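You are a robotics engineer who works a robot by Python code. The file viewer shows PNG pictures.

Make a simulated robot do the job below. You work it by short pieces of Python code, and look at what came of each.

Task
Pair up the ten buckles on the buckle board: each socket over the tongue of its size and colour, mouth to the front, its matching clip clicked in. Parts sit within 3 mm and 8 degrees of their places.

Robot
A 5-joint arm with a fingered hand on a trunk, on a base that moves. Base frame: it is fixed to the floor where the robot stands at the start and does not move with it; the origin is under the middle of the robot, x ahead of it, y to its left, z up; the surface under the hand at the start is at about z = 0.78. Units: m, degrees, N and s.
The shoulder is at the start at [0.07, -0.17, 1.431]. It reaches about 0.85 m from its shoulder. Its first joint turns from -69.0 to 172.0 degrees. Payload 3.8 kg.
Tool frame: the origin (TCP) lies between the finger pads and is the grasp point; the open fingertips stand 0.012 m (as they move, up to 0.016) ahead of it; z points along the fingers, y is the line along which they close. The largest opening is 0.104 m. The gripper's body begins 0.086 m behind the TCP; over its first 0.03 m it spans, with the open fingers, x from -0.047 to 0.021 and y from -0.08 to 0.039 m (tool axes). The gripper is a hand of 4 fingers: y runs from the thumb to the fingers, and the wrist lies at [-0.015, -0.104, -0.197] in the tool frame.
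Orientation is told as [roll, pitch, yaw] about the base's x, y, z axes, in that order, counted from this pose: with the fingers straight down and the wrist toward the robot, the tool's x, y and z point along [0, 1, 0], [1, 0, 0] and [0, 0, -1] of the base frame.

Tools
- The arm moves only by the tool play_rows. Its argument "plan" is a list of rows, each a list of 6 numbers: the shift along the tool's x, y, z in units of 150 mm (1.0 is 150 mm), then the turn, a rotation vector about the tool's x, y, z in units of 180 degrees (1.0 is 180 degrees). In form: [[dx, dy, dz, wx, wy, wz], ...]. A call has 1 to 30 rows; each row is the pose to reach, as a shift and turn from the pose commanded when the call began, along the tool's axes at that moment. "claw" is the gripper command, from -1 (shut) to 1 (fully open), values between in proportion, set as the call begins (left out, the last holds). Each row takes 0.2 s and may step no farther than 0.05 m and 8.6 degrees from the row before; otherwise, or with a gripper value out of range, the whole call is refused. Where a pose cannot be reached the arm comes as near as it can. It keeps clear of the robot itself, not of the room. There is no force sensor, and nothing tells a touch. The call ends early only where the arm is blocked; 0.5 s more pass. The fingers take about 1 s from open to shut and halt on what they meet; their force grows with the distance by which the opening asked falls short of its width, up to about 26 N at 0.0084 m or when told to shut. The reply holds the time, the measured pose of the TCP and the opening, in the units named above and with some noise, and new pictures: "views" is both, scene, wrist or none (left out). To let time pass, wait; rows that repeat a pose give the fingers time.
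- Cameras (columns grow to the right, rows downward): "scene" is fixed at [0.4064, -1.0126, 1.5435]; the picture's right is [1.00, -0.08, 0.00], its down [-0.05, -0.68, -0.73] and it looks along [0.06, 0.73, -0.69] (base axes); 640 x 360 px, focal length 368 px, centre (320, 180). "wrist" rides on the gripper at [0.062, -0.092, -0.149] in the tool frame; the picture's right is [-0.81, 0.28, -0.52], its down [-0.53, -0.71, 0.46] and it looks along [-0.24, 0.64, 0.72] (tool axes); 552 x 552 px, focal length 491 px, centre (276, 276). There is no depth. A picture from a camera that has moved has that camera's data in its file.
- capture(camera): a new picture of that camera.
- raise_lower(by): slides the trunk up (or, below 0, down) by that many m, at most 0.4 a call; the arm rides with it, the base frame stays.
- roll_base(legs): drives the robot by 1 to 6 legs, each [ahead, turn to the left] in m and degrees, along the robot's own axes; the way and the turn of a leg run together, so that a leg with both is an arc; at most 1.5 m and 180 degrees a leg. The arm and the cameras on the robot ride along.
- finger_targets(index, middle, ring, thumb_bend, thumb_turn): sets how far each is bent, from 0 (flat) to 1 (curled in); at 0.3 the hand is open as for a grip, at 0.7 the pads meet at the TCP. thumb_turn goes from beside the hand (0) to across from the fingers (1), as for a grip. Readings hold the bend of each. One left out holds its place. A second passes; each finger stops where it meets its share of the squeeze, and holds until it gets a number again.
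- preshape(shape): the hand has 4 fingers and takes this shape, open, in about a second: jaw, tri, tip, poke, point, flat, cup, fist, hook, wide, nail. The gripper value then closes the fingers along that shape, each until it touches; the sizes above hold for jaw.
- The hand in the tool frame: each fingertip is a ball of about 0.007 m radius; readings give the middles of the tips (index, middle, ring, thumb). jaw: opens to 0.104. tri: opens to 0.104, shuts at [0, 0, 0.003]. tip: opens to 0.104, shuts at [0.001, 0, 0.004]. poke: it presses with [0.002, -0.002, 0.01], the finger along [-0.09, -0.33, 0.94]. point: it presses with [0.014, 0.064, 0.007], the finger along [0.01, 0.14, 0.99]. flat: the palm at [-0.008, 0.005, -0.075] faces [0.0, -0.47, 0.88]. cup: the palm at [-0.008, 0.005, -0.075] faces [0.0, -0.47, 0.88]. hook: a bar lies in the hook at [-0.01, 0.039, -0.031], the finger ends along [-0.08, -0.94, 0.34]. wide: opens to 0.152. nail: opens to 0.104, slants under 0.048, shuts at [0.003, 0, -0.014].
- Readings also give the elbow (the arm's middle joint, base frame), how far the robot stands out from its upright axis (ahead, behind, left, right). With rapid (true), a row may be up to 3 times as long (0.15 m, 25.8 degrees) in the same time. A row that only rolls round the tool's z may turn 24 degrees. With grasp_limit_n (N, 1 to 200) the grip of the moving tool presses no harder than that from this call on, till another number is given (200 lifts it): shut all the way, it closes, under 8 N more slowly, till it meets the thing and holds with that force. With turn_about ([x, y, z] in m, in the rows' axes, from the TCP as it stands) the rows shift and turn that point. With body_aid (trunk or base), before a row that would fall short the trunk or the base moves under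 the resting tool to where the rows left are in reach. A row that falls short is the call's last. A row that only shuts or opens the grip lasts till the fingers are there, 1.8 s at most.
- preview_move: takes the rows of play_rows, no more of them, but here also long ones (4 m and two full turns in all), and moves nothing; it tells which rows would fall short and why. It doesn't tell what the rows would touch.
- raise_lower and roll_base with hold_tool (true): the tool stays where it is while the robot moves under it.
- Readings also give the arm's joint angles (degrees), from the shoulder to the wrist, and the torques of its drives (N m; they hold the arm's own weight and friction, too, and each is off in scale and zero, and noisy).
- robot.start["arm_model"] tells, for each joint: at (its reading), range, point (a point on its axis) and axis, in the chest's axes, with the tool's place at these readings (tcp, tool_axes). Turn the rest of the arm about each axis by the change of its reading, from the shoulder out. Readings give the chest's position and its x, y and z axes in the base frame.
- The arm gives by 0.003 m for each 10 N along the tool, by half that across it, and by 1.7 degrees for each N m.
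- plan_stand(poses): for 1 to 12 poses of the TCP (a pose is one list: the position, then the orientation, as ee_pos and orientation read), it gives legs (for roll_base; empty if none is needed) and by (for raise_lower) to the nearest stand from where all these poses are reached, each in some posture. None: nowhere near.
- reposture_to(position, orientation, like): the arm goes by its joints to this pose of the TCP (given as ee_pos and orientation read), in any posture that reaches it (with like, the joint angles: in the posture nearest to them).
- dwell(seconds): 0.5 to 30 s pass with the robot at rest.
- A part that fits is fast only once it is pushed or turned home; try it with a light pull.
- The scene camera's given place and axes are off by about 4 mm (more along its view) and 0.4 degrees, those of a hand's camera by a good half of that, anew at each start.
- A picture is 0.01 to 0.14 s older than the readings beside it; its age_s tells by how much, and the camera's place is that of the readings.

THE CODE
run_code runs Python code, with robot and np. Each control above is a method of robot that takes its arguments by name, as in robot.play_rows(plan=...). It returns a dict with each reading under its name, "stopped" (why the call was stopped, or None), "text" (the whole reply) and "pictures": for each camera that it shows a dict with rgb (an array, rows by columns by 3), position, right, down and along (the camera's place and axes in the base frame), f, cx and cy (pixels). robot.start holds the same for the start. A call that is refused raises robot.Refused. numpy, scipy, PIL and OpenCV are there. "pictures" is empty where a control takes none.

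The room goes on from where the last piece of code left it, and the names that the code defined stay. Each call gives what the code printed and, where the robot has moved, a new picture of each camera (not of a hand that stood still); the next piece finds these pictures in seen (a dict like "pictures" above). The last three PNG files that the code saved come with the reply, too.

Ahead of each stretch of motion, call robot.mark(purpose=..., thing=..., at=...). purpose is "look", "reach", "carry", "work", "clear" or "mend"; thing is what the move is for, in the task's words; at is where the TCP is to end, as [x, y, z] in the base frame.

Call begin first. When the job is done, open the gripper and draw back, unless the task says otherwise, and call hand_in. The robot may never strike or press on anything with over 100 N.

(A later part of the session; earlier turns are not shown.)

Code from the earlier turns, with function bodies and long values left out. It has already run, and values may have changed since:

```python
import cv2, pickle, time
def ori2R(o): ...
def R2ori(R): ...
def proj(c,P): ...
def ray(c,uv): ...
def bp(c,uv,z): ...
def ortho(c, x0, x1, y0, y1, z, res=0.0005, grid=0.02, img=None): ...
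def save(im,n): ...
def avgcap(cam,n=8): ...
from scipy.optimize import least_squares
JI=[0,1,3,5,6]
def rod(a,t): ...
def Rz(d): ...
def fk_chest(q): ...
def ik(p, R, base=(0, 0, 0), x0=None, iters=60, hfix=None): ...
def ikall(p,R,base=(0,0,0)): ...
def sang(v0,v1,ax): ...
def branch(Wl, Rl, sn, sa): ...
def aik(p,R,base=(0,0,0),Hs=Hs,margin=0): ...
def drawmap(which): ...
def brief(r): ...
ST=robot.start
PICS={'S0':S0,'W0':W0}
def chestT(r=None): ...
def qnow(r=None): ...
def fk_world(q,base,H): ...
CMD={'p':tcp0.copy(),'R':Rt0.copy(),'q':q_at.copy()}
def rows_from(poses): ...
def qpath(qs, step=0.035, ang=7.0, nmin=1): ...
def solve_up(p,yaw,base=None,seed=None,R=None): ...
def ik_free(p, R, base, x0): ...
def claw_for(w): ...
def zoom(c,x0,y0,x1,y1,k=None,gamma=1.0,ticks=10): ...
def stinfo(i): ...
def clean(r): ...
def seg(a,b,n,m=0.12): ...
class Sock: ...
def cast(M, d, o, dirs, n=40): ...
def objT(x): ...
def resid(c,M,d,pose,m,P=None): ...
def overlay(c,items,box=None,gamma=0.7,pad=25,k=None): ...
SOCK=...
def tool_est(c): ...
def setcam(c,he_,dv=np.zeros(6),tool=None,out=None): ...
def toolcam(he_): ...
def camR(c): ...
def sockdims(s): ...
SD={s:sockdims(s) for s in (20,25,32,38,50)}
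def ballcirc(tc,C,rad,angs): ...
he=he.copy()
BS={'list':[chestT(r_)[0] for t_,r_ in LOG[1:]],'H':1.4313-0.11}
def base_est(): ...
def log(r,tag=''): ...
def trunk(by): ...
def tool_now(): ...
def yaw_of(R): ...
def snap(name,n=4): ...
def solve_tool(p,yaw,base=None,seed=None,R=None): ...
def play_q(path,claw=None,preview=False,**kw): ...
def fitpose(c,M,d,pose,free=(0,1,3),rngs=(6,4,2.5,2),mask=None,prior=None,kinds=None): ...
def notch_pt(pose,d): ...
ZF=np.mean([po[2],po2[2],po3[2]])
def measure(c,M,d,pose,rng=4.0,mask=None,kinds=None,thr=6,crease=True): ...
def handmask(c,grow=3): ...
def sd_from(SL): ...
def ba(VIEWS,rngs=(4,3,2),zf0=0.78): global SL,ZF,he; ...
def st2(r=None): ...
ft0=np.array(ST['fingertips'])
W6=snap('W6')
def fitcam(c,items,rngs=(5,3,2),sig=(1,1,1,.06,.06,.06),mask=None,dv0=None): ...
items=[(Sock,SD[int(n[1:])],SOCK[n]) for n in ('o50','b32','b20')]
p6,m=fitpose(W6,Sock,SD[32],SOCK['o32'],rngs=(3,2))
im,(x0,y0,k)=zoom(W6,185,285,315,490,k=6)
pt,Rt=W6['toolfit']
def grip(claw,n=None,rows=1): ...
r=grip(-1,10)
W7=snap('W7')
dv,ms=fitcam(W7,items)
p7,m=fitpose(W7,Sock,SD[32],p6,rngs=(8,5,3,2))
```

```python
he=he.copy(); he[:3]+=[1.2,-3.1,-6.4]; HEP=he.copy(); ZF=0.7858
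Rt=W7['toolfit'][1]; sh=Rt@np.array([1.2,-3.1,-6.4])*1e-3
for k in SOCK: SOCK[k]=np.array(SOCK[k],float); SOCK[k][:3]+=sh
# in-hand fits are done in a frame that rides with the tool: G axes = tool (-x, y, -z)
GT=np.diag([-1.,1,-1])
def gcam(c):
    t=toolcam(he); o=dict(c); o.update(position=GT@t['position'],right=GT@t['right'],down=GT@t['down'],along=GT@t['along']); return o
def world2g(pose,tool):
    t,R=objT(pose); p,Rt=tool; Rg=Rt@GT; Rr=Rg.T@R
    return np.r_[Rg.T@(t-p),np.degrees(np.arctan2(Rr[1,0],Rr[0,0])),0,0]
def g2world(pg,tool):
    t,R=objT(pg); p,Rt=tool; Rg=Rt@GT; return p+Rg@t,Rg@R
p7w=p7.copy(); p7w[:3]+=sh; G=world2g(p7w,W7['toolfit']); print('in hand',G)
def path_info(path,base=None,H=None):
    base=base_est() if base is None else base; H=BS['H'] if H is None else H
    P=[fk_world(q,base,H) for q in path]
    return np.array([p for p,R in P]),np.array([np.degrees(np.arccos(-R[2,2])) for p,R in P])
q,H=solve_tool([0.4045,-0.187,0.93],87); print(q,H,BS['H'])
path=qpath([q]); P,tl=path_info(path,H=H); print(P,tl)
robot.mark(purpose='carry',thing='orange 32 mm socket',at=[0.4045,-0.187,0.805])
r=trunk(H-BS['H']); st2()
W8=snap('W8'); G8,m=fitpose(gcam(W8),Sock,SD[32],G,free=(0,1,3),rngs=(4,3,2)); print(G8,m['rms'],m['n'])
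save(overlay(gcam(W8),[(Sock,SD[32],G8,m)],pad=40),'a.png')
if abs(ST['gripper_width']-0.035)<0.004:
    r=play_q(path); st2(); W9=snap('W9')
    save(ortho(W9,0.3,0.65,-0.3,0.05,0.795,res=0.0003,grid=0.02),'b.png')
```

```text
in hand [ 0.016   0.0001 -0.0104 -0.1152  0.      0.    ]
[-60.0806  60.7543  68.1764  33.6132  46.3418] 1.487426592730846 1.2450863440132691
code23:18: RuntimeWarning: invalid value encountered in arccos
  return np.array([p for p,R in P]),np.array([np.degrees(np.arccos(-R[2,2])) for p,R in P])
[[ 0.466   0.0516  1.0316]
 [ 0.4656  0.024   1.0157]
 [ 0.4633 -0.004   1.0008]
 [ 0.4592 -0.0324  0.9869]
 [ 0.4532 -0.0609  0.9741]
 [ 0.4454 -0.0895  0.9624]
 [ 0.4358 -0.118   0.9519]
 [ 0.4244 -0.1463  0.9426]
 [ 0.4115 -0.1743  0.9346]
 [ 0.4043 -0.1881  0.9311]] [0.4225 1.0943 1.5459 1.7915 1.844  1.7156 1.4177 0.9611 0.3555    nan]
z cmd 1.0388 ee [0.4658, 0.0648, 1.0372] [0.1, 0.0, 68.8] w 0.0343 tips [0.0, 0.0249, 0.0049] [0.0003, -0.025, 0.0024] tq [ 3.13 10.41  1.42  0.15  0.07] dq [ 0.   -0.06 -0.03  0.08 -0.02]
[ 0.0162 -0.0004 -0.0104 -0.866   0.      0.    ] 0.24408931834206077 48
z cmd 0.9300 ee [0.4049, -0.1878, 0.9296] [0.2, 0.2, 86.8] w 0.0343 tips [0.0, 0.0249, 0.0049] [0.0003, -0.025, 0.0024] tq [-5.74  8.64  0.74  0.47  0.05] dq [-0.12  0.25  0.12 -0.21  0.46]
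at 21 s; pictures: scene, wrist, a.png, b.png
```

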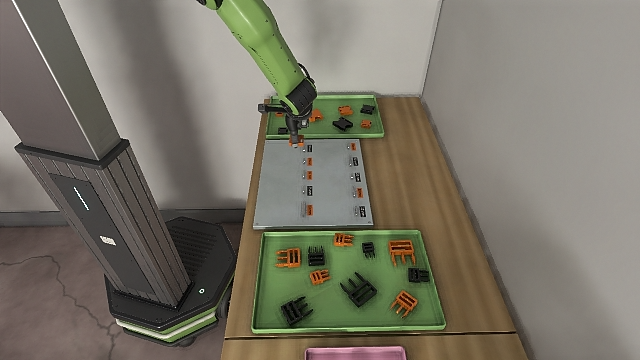

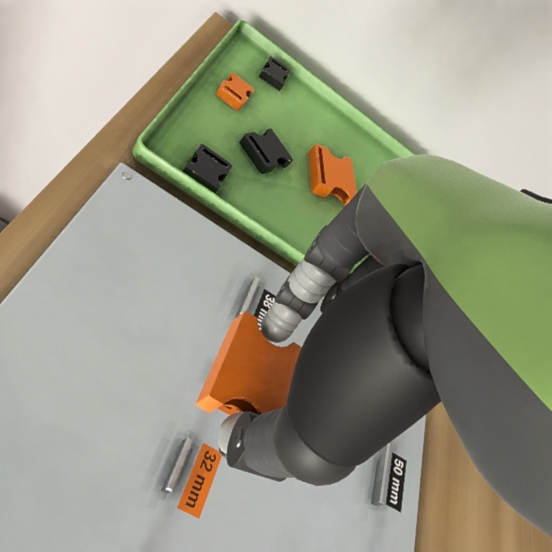

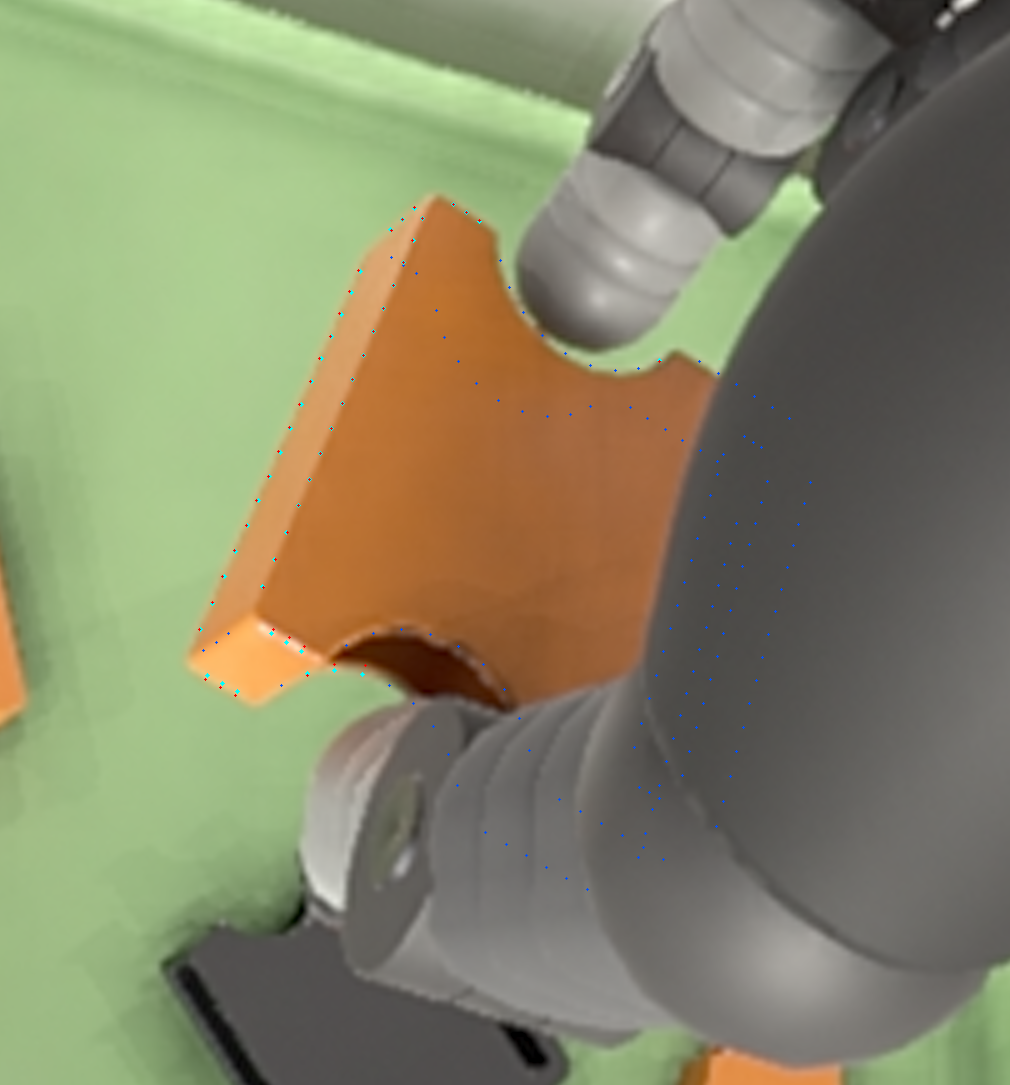

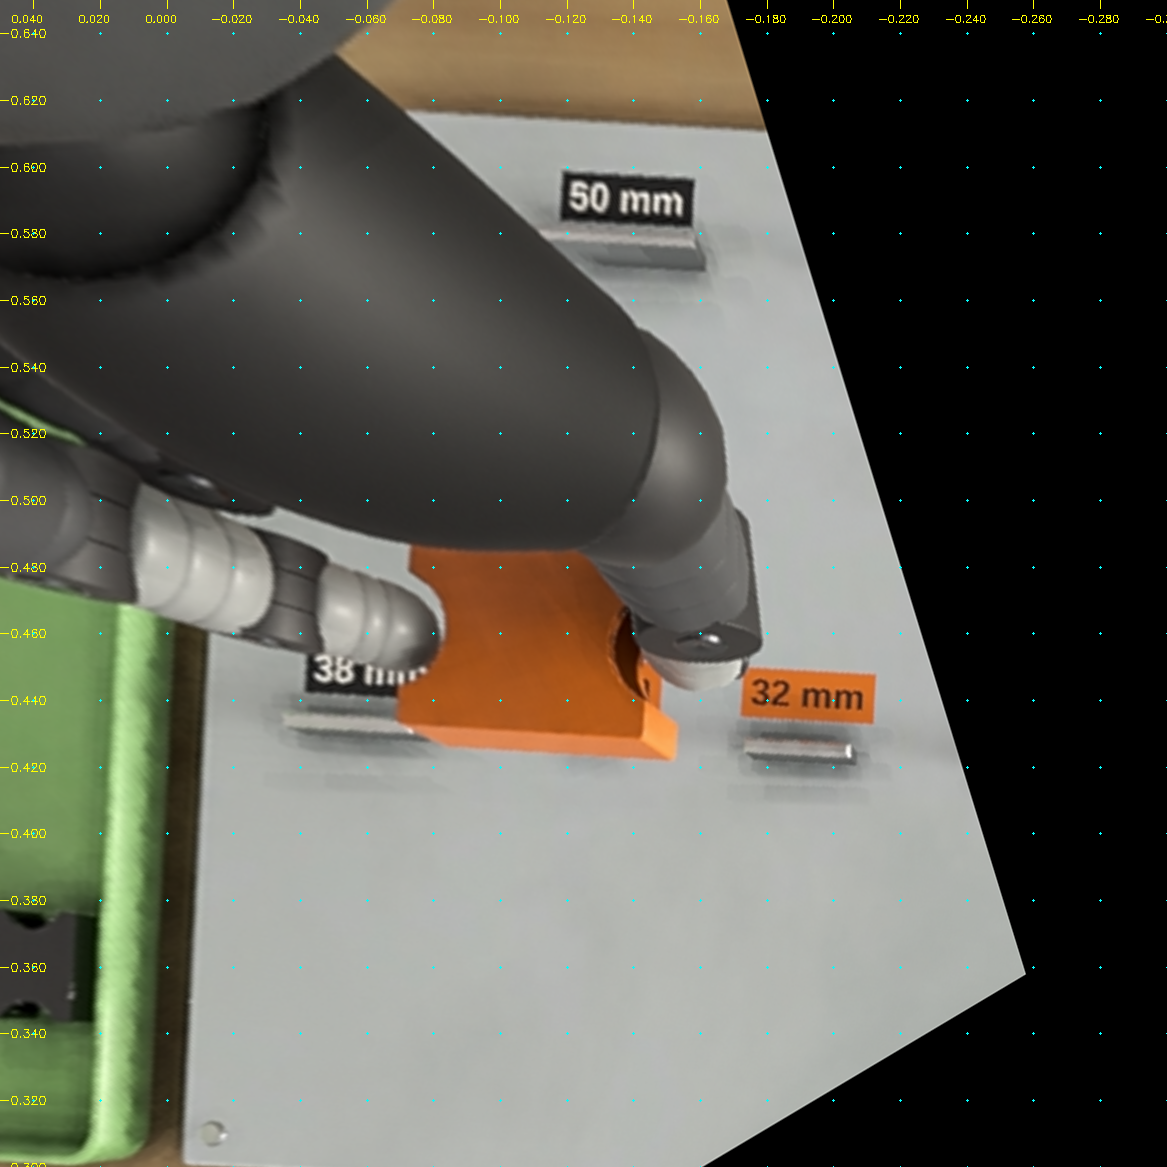

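```python
save(zoom(W9,150,425,240,525,k=10)[0],'a.png')
save(zoom(W9,355,430,425,520,k=10)[0],'b.png')
for n in ('W0','W1'):
    c=PICS[n]; setcam(c,he)
save(np.hstack([ortho(PICS['W1'],0.54,0.62,-0.32,-0.02,0.795,res=0.00025,grid=0.01)]),'c.png')
```

```text
at 21 s; pictures: a.png, b.png, c.png
```

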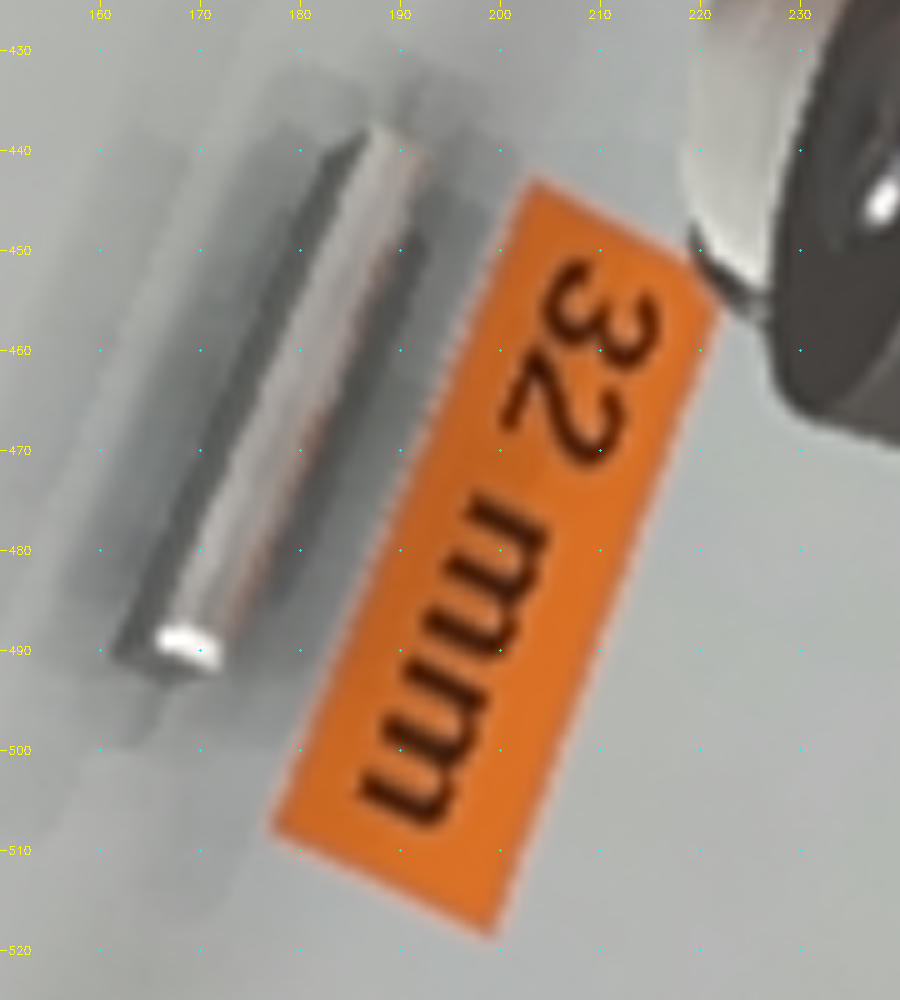

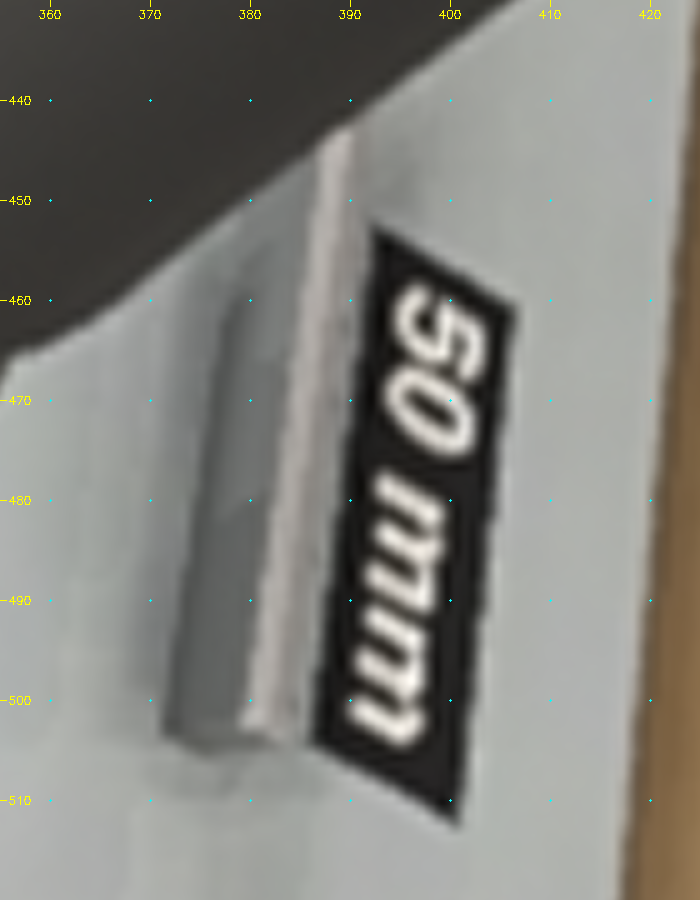

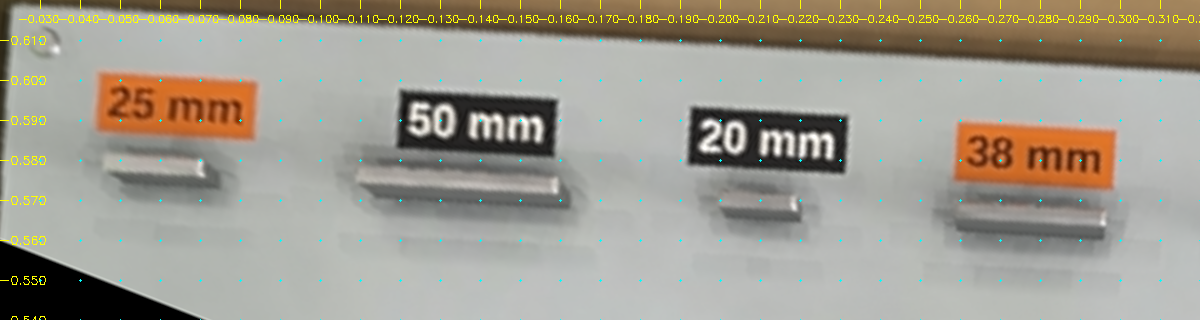

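```python
class Stn:
    keys=['lw','lh','lo','t','len','Ht']
    inside=None
    @staticmethod
    def pts(d):
        P=[];T=[];K=[]
        def add(pt,k): P.append(pt[0]);T.append(pt[1]);K.extend([k]*len(pt[0]))
        a,b,w=d['lo']-d['lh']/2,d['lo']+d['lh']/2,d['lw']/2
        add(seg([a,-w,0],[a,w,0],12,0.06),5); add(seg([b,-w,0],[b,w,0],12,0.06),5)
        add(seg([a,-w,0],[b,-w,0],6,0.14),5); add(seg([a,w,0],[b,w,0],6,0.14),5)
        add(seg([-d['t']/2,-d['len']/2,0],[-d['t']/2,d['len']/2,0],10,0.12),6)
        add(seg([-d['t']/2,-d['len']/2,0],[d['t']/2,-d['len']/2,0],2,0.33),7)
        return np.vstack(P),np.vstack(T),np.array(K)
STP=dict(lw=0.0395,lh=0.0145,lo=0.0175,t=0.004,dl=-0.0005,Ht=0.008)
def stnd(n): 
    d=dict(STP); d['len']=int(n[1:])/1000+STP['dl']; return d
ZB=0.795; BY=-3.1
STN={'o25':[0.5765,-0.0635],'b50':[0.5725,-0.1385],'b20':[0.5685,-0.2112],'o38':[0.5645,-0.278],'b32':[0.5605,-0.350],'o32':[0.4235,-0.1915],'b38':[0.4315,-0.061],'o20':[0.428,-0.127],'b25':[0.420,-0.257],'o50':[0.416,-0.332]}
def stpose(n): return np.array([STN[n][0],STN[n][1],ZB,BY])
SV={'W1':['o25','b50','b20','o38'],'W9':['o32','b50','b38'],'W0':['b32']}
def heldmask(c,M,d,G,grow=4):
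    mk=handmask(c); t,R=objT(G); uv=proj(gcam(c),M.pts(d)[0]@R.T+t)
    cv2.fillConvexPoly(mk,cv2.convexHull(np.int32(uv)),1); return cv2.dilate(mk,np.ones((2*grow+1,2*grow+1),np.uint8))
W9['mask']=heldmask(W9,Sock,SD[32],G8)
def getmask(c): return c['mask'] if 'mask' in c else handmask(c)
def ba_board(SV,rngs=(5,3,2,1.5),fixhe=False):
    global he,ZB,BY
    names=sorted({n for v in SV.values() for n in v}); vs=list(SV)
    x=np.r_[he,(ZB-0.795)*1e3,BY,STP['lw']*1e3,STP['lh']*1e3,STP['lo']*1e3,STP['dl']*1e3,np.concatenate([PICS[v].get('dv',np.zeros(6)) for v in vs]),np.concatenate([np.array(STN[n])*1e3 for n in names])]
    def un(x):
        i=12; dv={v:x[i+6*j:i+6*j+6] for j,v in enumerate(vs)}; i+=6*len(vs); z=0.795+x[6]*1e-3
        po={n:np.array([x[i+2*j]*1e-3,x[i+2*j+1]*1e-3,z,x[7]]) for j,n in enumerate(names)}
        dd={n:dict(STP,lw=x[8]*1e-3,lh=x[9]*1e-3,lo=x[10]*1e-3,len=(int(n[1:])+x[11])*1e-3) for n in names}
        return x[:6],z,dv,po,dd
    for rng in rngs:
        h,z,dv,po,dd=un(x); ms={}
        for v in vs:
            c=setcam(PICS[v],h,dv[v]); mk=getmask(c)
            for n in SV[v]: ms[v,n]=measure(c,Stn,dd[n],po[n],rng=rng,mask=mk,kinds=[5] if rng>3 else None)
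        def f(x):
            h,z,dv,po,dd=un(x); R_=[]; PP={n:Stn.pts(dd[n])[0] for n in names}
            for v in vs:
                c=setcam(PICS[v],h,dv[v],out={})
                for n in SV[v]:
                    e=resid(c,Stn,None,po[n],ms[v,n],P=PP[n])/0.5; R_.append(e/(1+(e/(0.7*rng))**2)**0.25)
                R_.append(dv[v]/[.5,.5,.5,.1,.1,.1])
            R_.append((h-HEP)/([.5,.5,.6,.13,.12,.15] if not fixhe else [1e-3]*6))
            R_.append([(x[10]-17.5)/3,(x[11]+0.5)/1])
            R_.append(np.concatenate([(po[n][:2]-STN[n])/0.02 for n in names]))
            return np.concatenate(R_)
        sol=least_squares(f,x,method='lm',max_nfev=2000); x=sol.x
    h,z,dv,po,dd=un(x); he=h.copy(); ZB=z; BY=x[7]; STP.update(lw=x[8]*1e-3,lh=x[9]*1e-3,lo=x[10]*1e-3,dl=x[11]*1e-3)
    for n in names: STN[n]=po[n][:2].tolist()
    for v in vs: PICS[v]['dv']=dv[v]; setcam(PICS[v],he,dv[v])
    sd=np.sqrt(np.diag(np.linalg.inv(sol.jac.T@sol.jac)))
    print('he',he,'z %.4f +- %.2f'%(z,sd[6]),'yaw',BY,sd[7],{k:round(v*1e3,2) for k,v in STP.items()},'rms',np.sqrt(np.mean(sol.fun**2)))
    for v in vs: print(v,dv[v])
    for n in names: print(n,np.round(STN[n],4),(Rz(-BY)@np.r_[STN[n],0])[:2]*1000)
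    return ms
# labels first
for v in SV:
    for n in SV[v]:
        p,m=fitpose(PICS[v],Stn,stnd(n),stpose(n),free=(0,1),rngs=(6,4,2),mask=getmask(PICS[v]),kinds=[5]); print(v,n,p,m['rms'],m['n'])
        if n!='b38' : STN[n]=p[:2].tolist()
ms=ba_board(SV)
save(overlay(W9,[(Stn,stnd('o32'),stpose('o32'),ms['W9','o32'])],pad=12),'a.png')
save(overlay(W9,[(Stn,stnd('b50'),stpose('b50'),ms['W9','b50'])],pad=12),'b.png')
save(overlay(PICS['W1'],[(Stn,stnd(n),stpose(n),ms['W1',n]) for n in SV['W1']],pad=12,k=4),'c.png')
```

```text
W1 o25 [ 0.576  -0.0631  0.795  -3.1   ] 0.11766496180685519 36
W1 b50 [ 0.5717 -0.1382  0.795  -3.1   ] 0.16433126429227476 36
W1 b20 [ 0.5676 -0.2109  0.795  -3.1   ] 0.15157965324192005 36
W1 o38 [ 0.5637 -0.2777  0.795  -3.1   ] 0.08570370902387932 36
W9 o32 [ 0.424  -0.1915  0.795  -3.1   ] 0.12630666622233766 29
W9 b50 [ 0.5728 -0.1371  0.795  -3.1   ] 0.11472516704529305 32
numpy/_core/fromnumeric.py:3860: RuntimeWarning: Mean of empty slice.
  return _methods._mean(a, axis=axis, dtype=dtype,
numpy/_core/_methods.py:144: RuntimeWarning: invalid value encountered in scalar divide
  ret = ret.dtype.type(ret / rcount)
W9 b38 [ 0.3992 -0.6572  0.795  -3.1   ] nan 0
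W0 b32 [ 0.5596 -0.3507  0.795  -3.1   ] 0.2905207785768455 35
he [ 0.1009 -2.3793 -7.5273 -0.1023 -0.007  -0.3245] z 0.7958 +- 3.00 yaw -3.3640537546189435 0.21850314628361972 {'lw': np.float64(39.27), 'lh': np.float64(14.37), 'lo': np.float64(18.06), 't': 4.0, 'dl': np.float64(-1.03), 'Ht': 8.0} rms 0.2244471848492905
W1 [-0.0521  0.0645  0.0782  0.0198 -0.0023  0.0216]
W9 [ 0.0555 -0.0654 -0.1707 -0.0006  0.0059 -0.0276]
W0 [ 0.0002 -0.0004  0.0925  0.0199 -0.0252  0.0035]
b20 [ 0.5666 -0.2103] [ 577.9587 -176.6602]
b32 [ 0.5594 -0.3501] [ 578.9898 -316.6845]
b38 [ 0.4321 -0.061 ] [434.9631 -35.5743]
b50 [ 0.5708 -0.1376] [ 577.8965 -103.8949]
o25 [ 0.5752 -0.0625] [577.9008 -28.6233]
o32 [ 0.4227 -0.1916] [ 433.2071 -166.4538]
o38 [ 0.5627 -0.2769] [ 577.9346 -243.4522]
at 21 s; pictures: a.png, b.png, c.png
```

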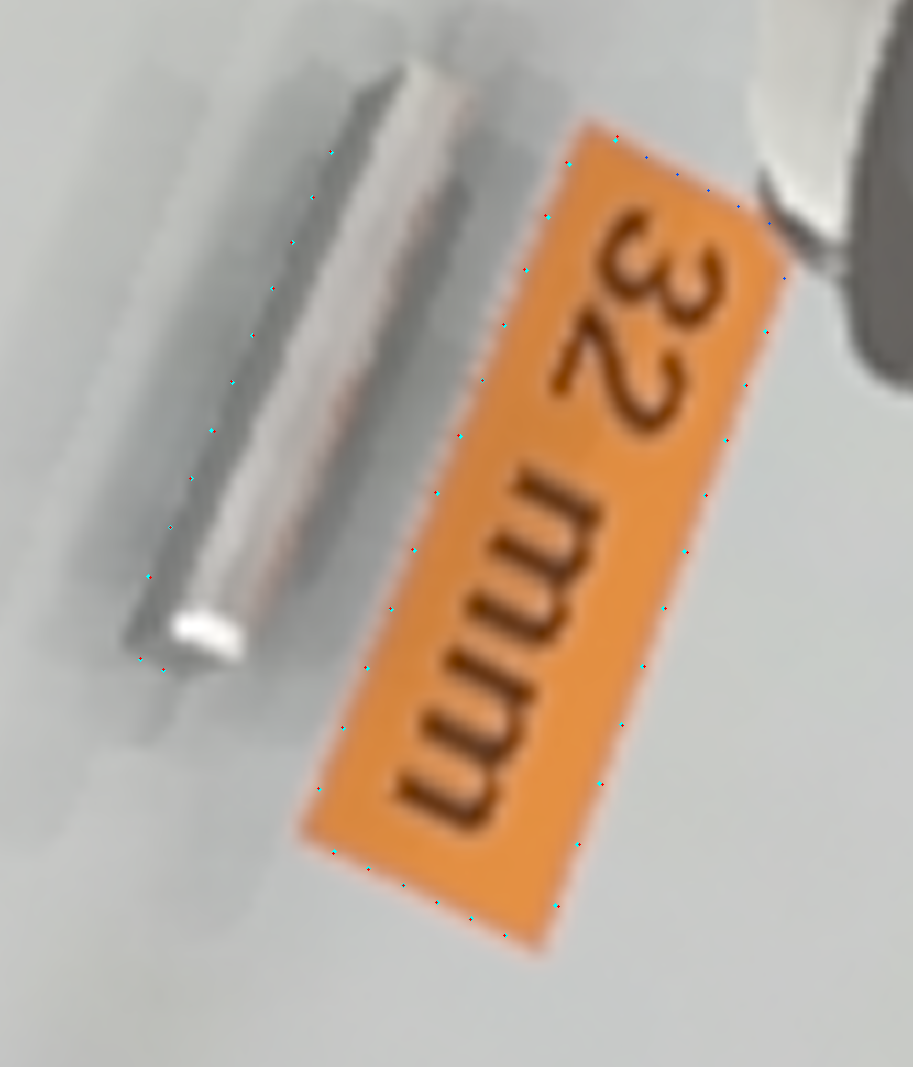

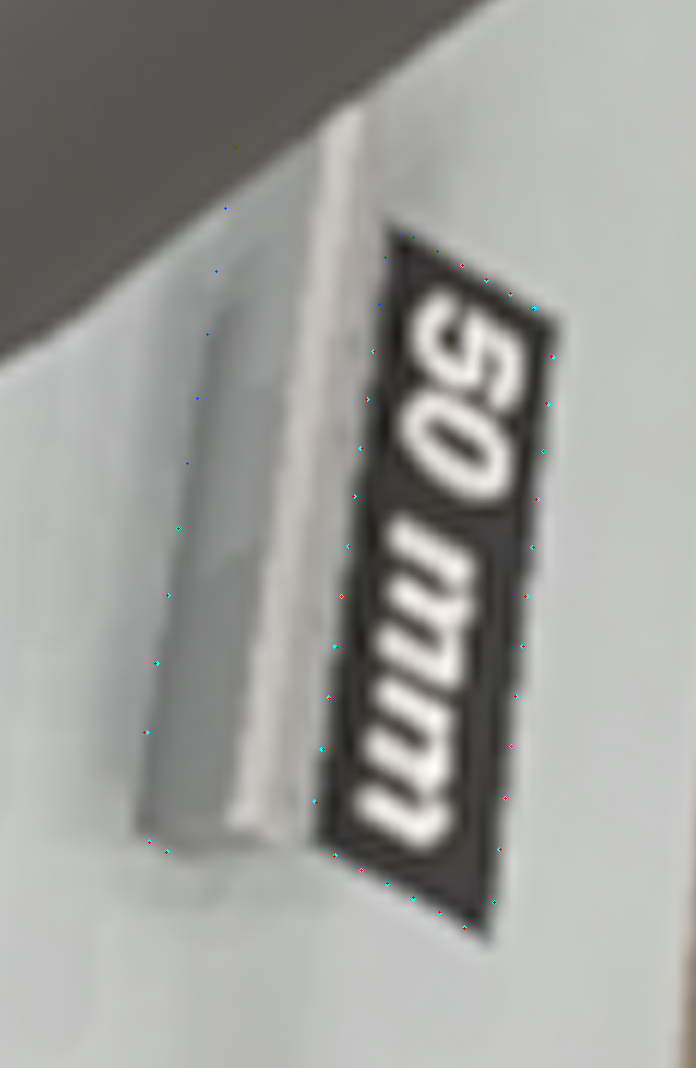

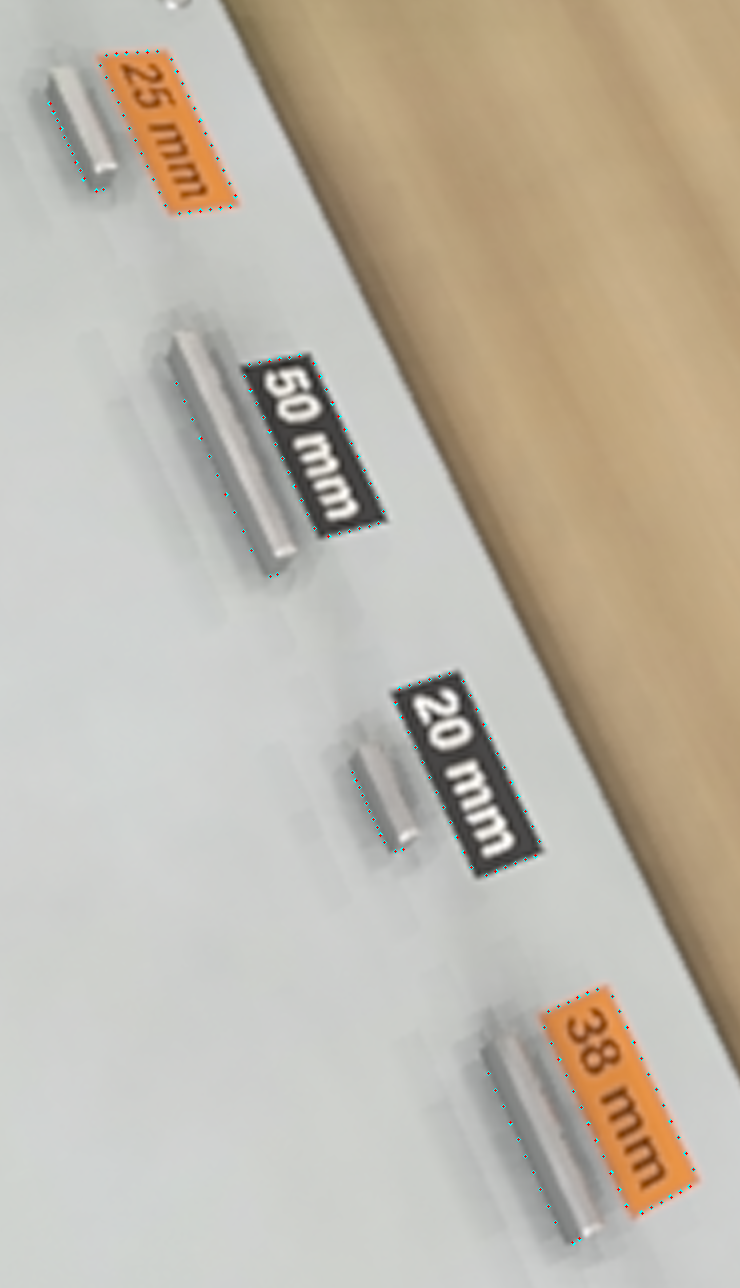

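```python
def wrap(a): return (a+180)%360-180
def tool_for(G,pose):
    # upright tool pose that puts the held part (G, tool-riding frame) at pose (x,y,z,yaw)
    yg=pose[3]-G[3]; p=np.array(pose[:3])-Rz(yg)@np.array(G[:3]); return p,wrap(yg+90)
def held_world(G,c):
    t,R=g2world(G,c['toolfit']); return np.r_[t,np.degrees(np.arctan2(R[1,0],R[0,0]))],R
G9,m=fitpose(gcam(W9),Sock,SD[32],G8,free=(0,1,3),rngs=(4,3,2)); print(G9,m['rms'],m['n'])
G9b,m=fitpose(gcam(W9),Sock,SD[32],G9,free=(0,1,2,3,4,5),rngs=(3,2),prior=[9,9,1,9,3,5]); print(G9b,m['rms'],m['n'],m['sd'])
tp=stpose('o32'); tp[2]+=0.019
p,yaw=tool_for(G9,tp); print(p,yaw)
q,H=solve_tool(p-W9['dv'][:3]*1e-3,yaw); print(q,H,BS['H'])
r=play_q(qpath([q])); st2(); r=trunk(H-BS['H']); st2()
W10=snap('W10')
G10,m=fitpose(gcam(W10),Sock,SD[32],G9,free=(0,1,3),rngs=(4,3,2)); print(G10,m['rms'],m['n'])
save(overlay(W10,[(Stn,stnd(n),stpose(n),None) for n in ('o20','b38','o32')],pad=15),'a.png')
```

```text
[ 0.0161  0.     -0.0104 -0.238   0.      0.    ] 0.23611395121755432 47
[ 0.0155 -0.0011 -0.0098 -0.591  -0.8806  1.3861] 0.20810780023850303 47 [0.3346 0.6799 0.834  0.4583 0.9386 0.9762]
[ 0.4066 -0.1907  0.8253] 86.87393925934833
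[-60.0398  60.6677  67.2816  34.4331  46.3651] 1.3823697386474874 1.487426592730846
z cmd 0.9305 ee [0.4076, -0.1908, 0.9307] [0.2, 0.2, 86.7] w 0.0343 tips [0.0, 0.0249, 0.0049] [0.0003, -0.025, 0.0024] tq [-4.7   7.56  0.1   0.56 -0.01] dq [-0.16  0.33  0.32 -0.33  0.53]
z cmd 0.8255 ee [0.4088, -0.1905, 0.8246] [0.1, 0.0, 86.8] w 0.0343 tips [0.0, 0.0249, 0.0049] [0.002, -0.025, 0.0036] tq [-5.55  7.67  0.46  0.48 -0.04] dq [-0.06  0.23 -0.08  0.07  0.33]
[ 0.0158 -0.0007 -0.0104 -1.8428  0.      0.    ] 0.33660638659155906 48
at 24 s; pictures: scene, wrist, a.png
```

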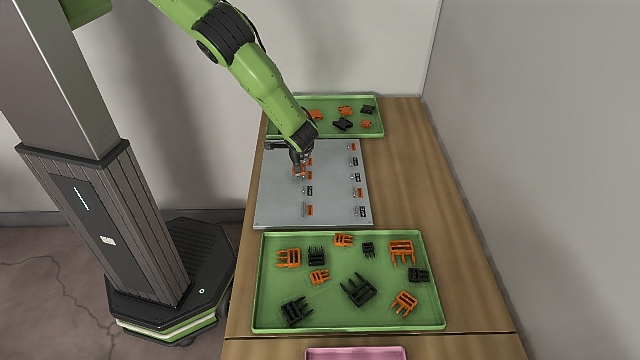

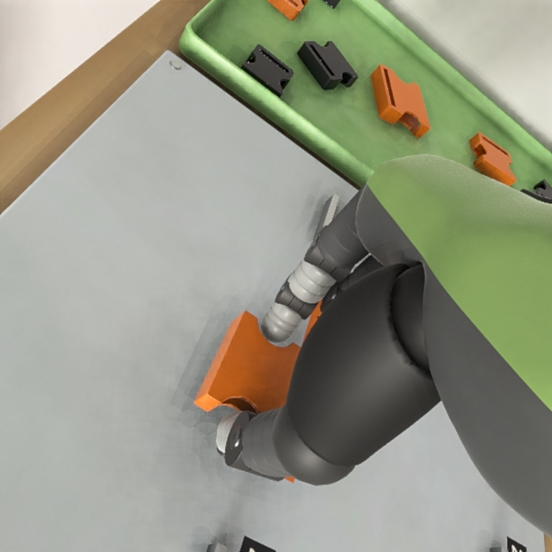

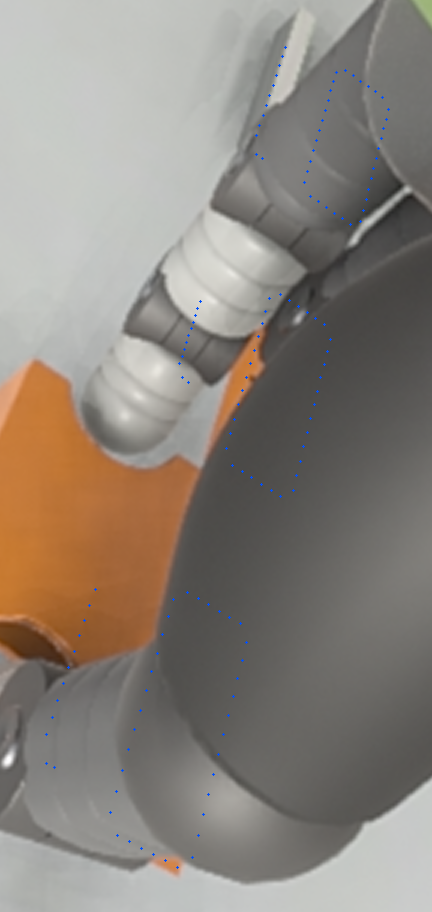

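```python
class Brd:
    inside=None
    @staticmethod
    def pts(d):
        P=[];T=[];K=[]
        def add(pt,k): P.append(pt[0]);T.append(pt[1]);K.extend([k]*len(pt[0]))
        add(seg([d['x0'],d['y0'],0],[d['x0'],d['y1'],0],40,0.02),5); add(seg([d['x1'],d['y0'],0],[d['x1'],d['y1'],0],40,0.02),5)
        add(seg([d['x0'],d['y1'],0],[d['x1'],d['y1'],0],36,0.02),5); add(seg([d['x0'],d['y0'],0],[d['x1'],d['y0'],0],36,0.02),8)
        return np.vstack(P),np.vstack(T),np.array(K)
def toB(p): return (Rz(-BY)@np.array([p[0],p[1],0]))[:2]
def frB(p): return (Rz(BY)@np.array([p[0],p[1],0]))[:2]
print(toB(bp(W9,np.array([121.,162]),ZB)),toB(bp(PICS['W1'],np.array([74.,136.5]),ZB)),toB(bp(PICS['W0'],np.array([92.,123]),ZB)))
BD=dict(zip(['x0','y1'],toB(bp(W9,np.array([121.,162]),ZB)))); BD.update(zip(['x1','y0'],toB(bp(PICS['W0'],np.array([92.,123]),ZB))))
def bpose(): return np.array([0,0,ZB,BY])
W10['mask']=heldmask(W10,Sock,SD[32],G10,grow=2); W10['mask'][474:,270:310]=0; W10['mask'][:478,270:310]|=heldmask(W10,Sock,SD[32],G10,grow=0)[:478,270:310]
save(overlay(W10,[(Brd,BD,bpose(),None)]+[(Stn,stnd(n),stpose(n),None) for n in ('o20','b38','o32','b25')],box=(0,0,552,552),k=2),'a.png')
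save(overlay(W10,[(Stn,stnd(n),stpose(n),None) for n in ('o32','b25')],box=(195,460,315,552),k=9),'b.png')
save(overlay(W9,[(Stn,stnd(n),stpose(n),None) for n in ('b38','o20')],box=(215,265,305,345),k=10),'c.png')
```

```text
[0.3005 0.0126] [0.6192 0.0143] [ 0.6188 -0.3634]
at 24 s; pictures: a.png, b.png, c.png
```

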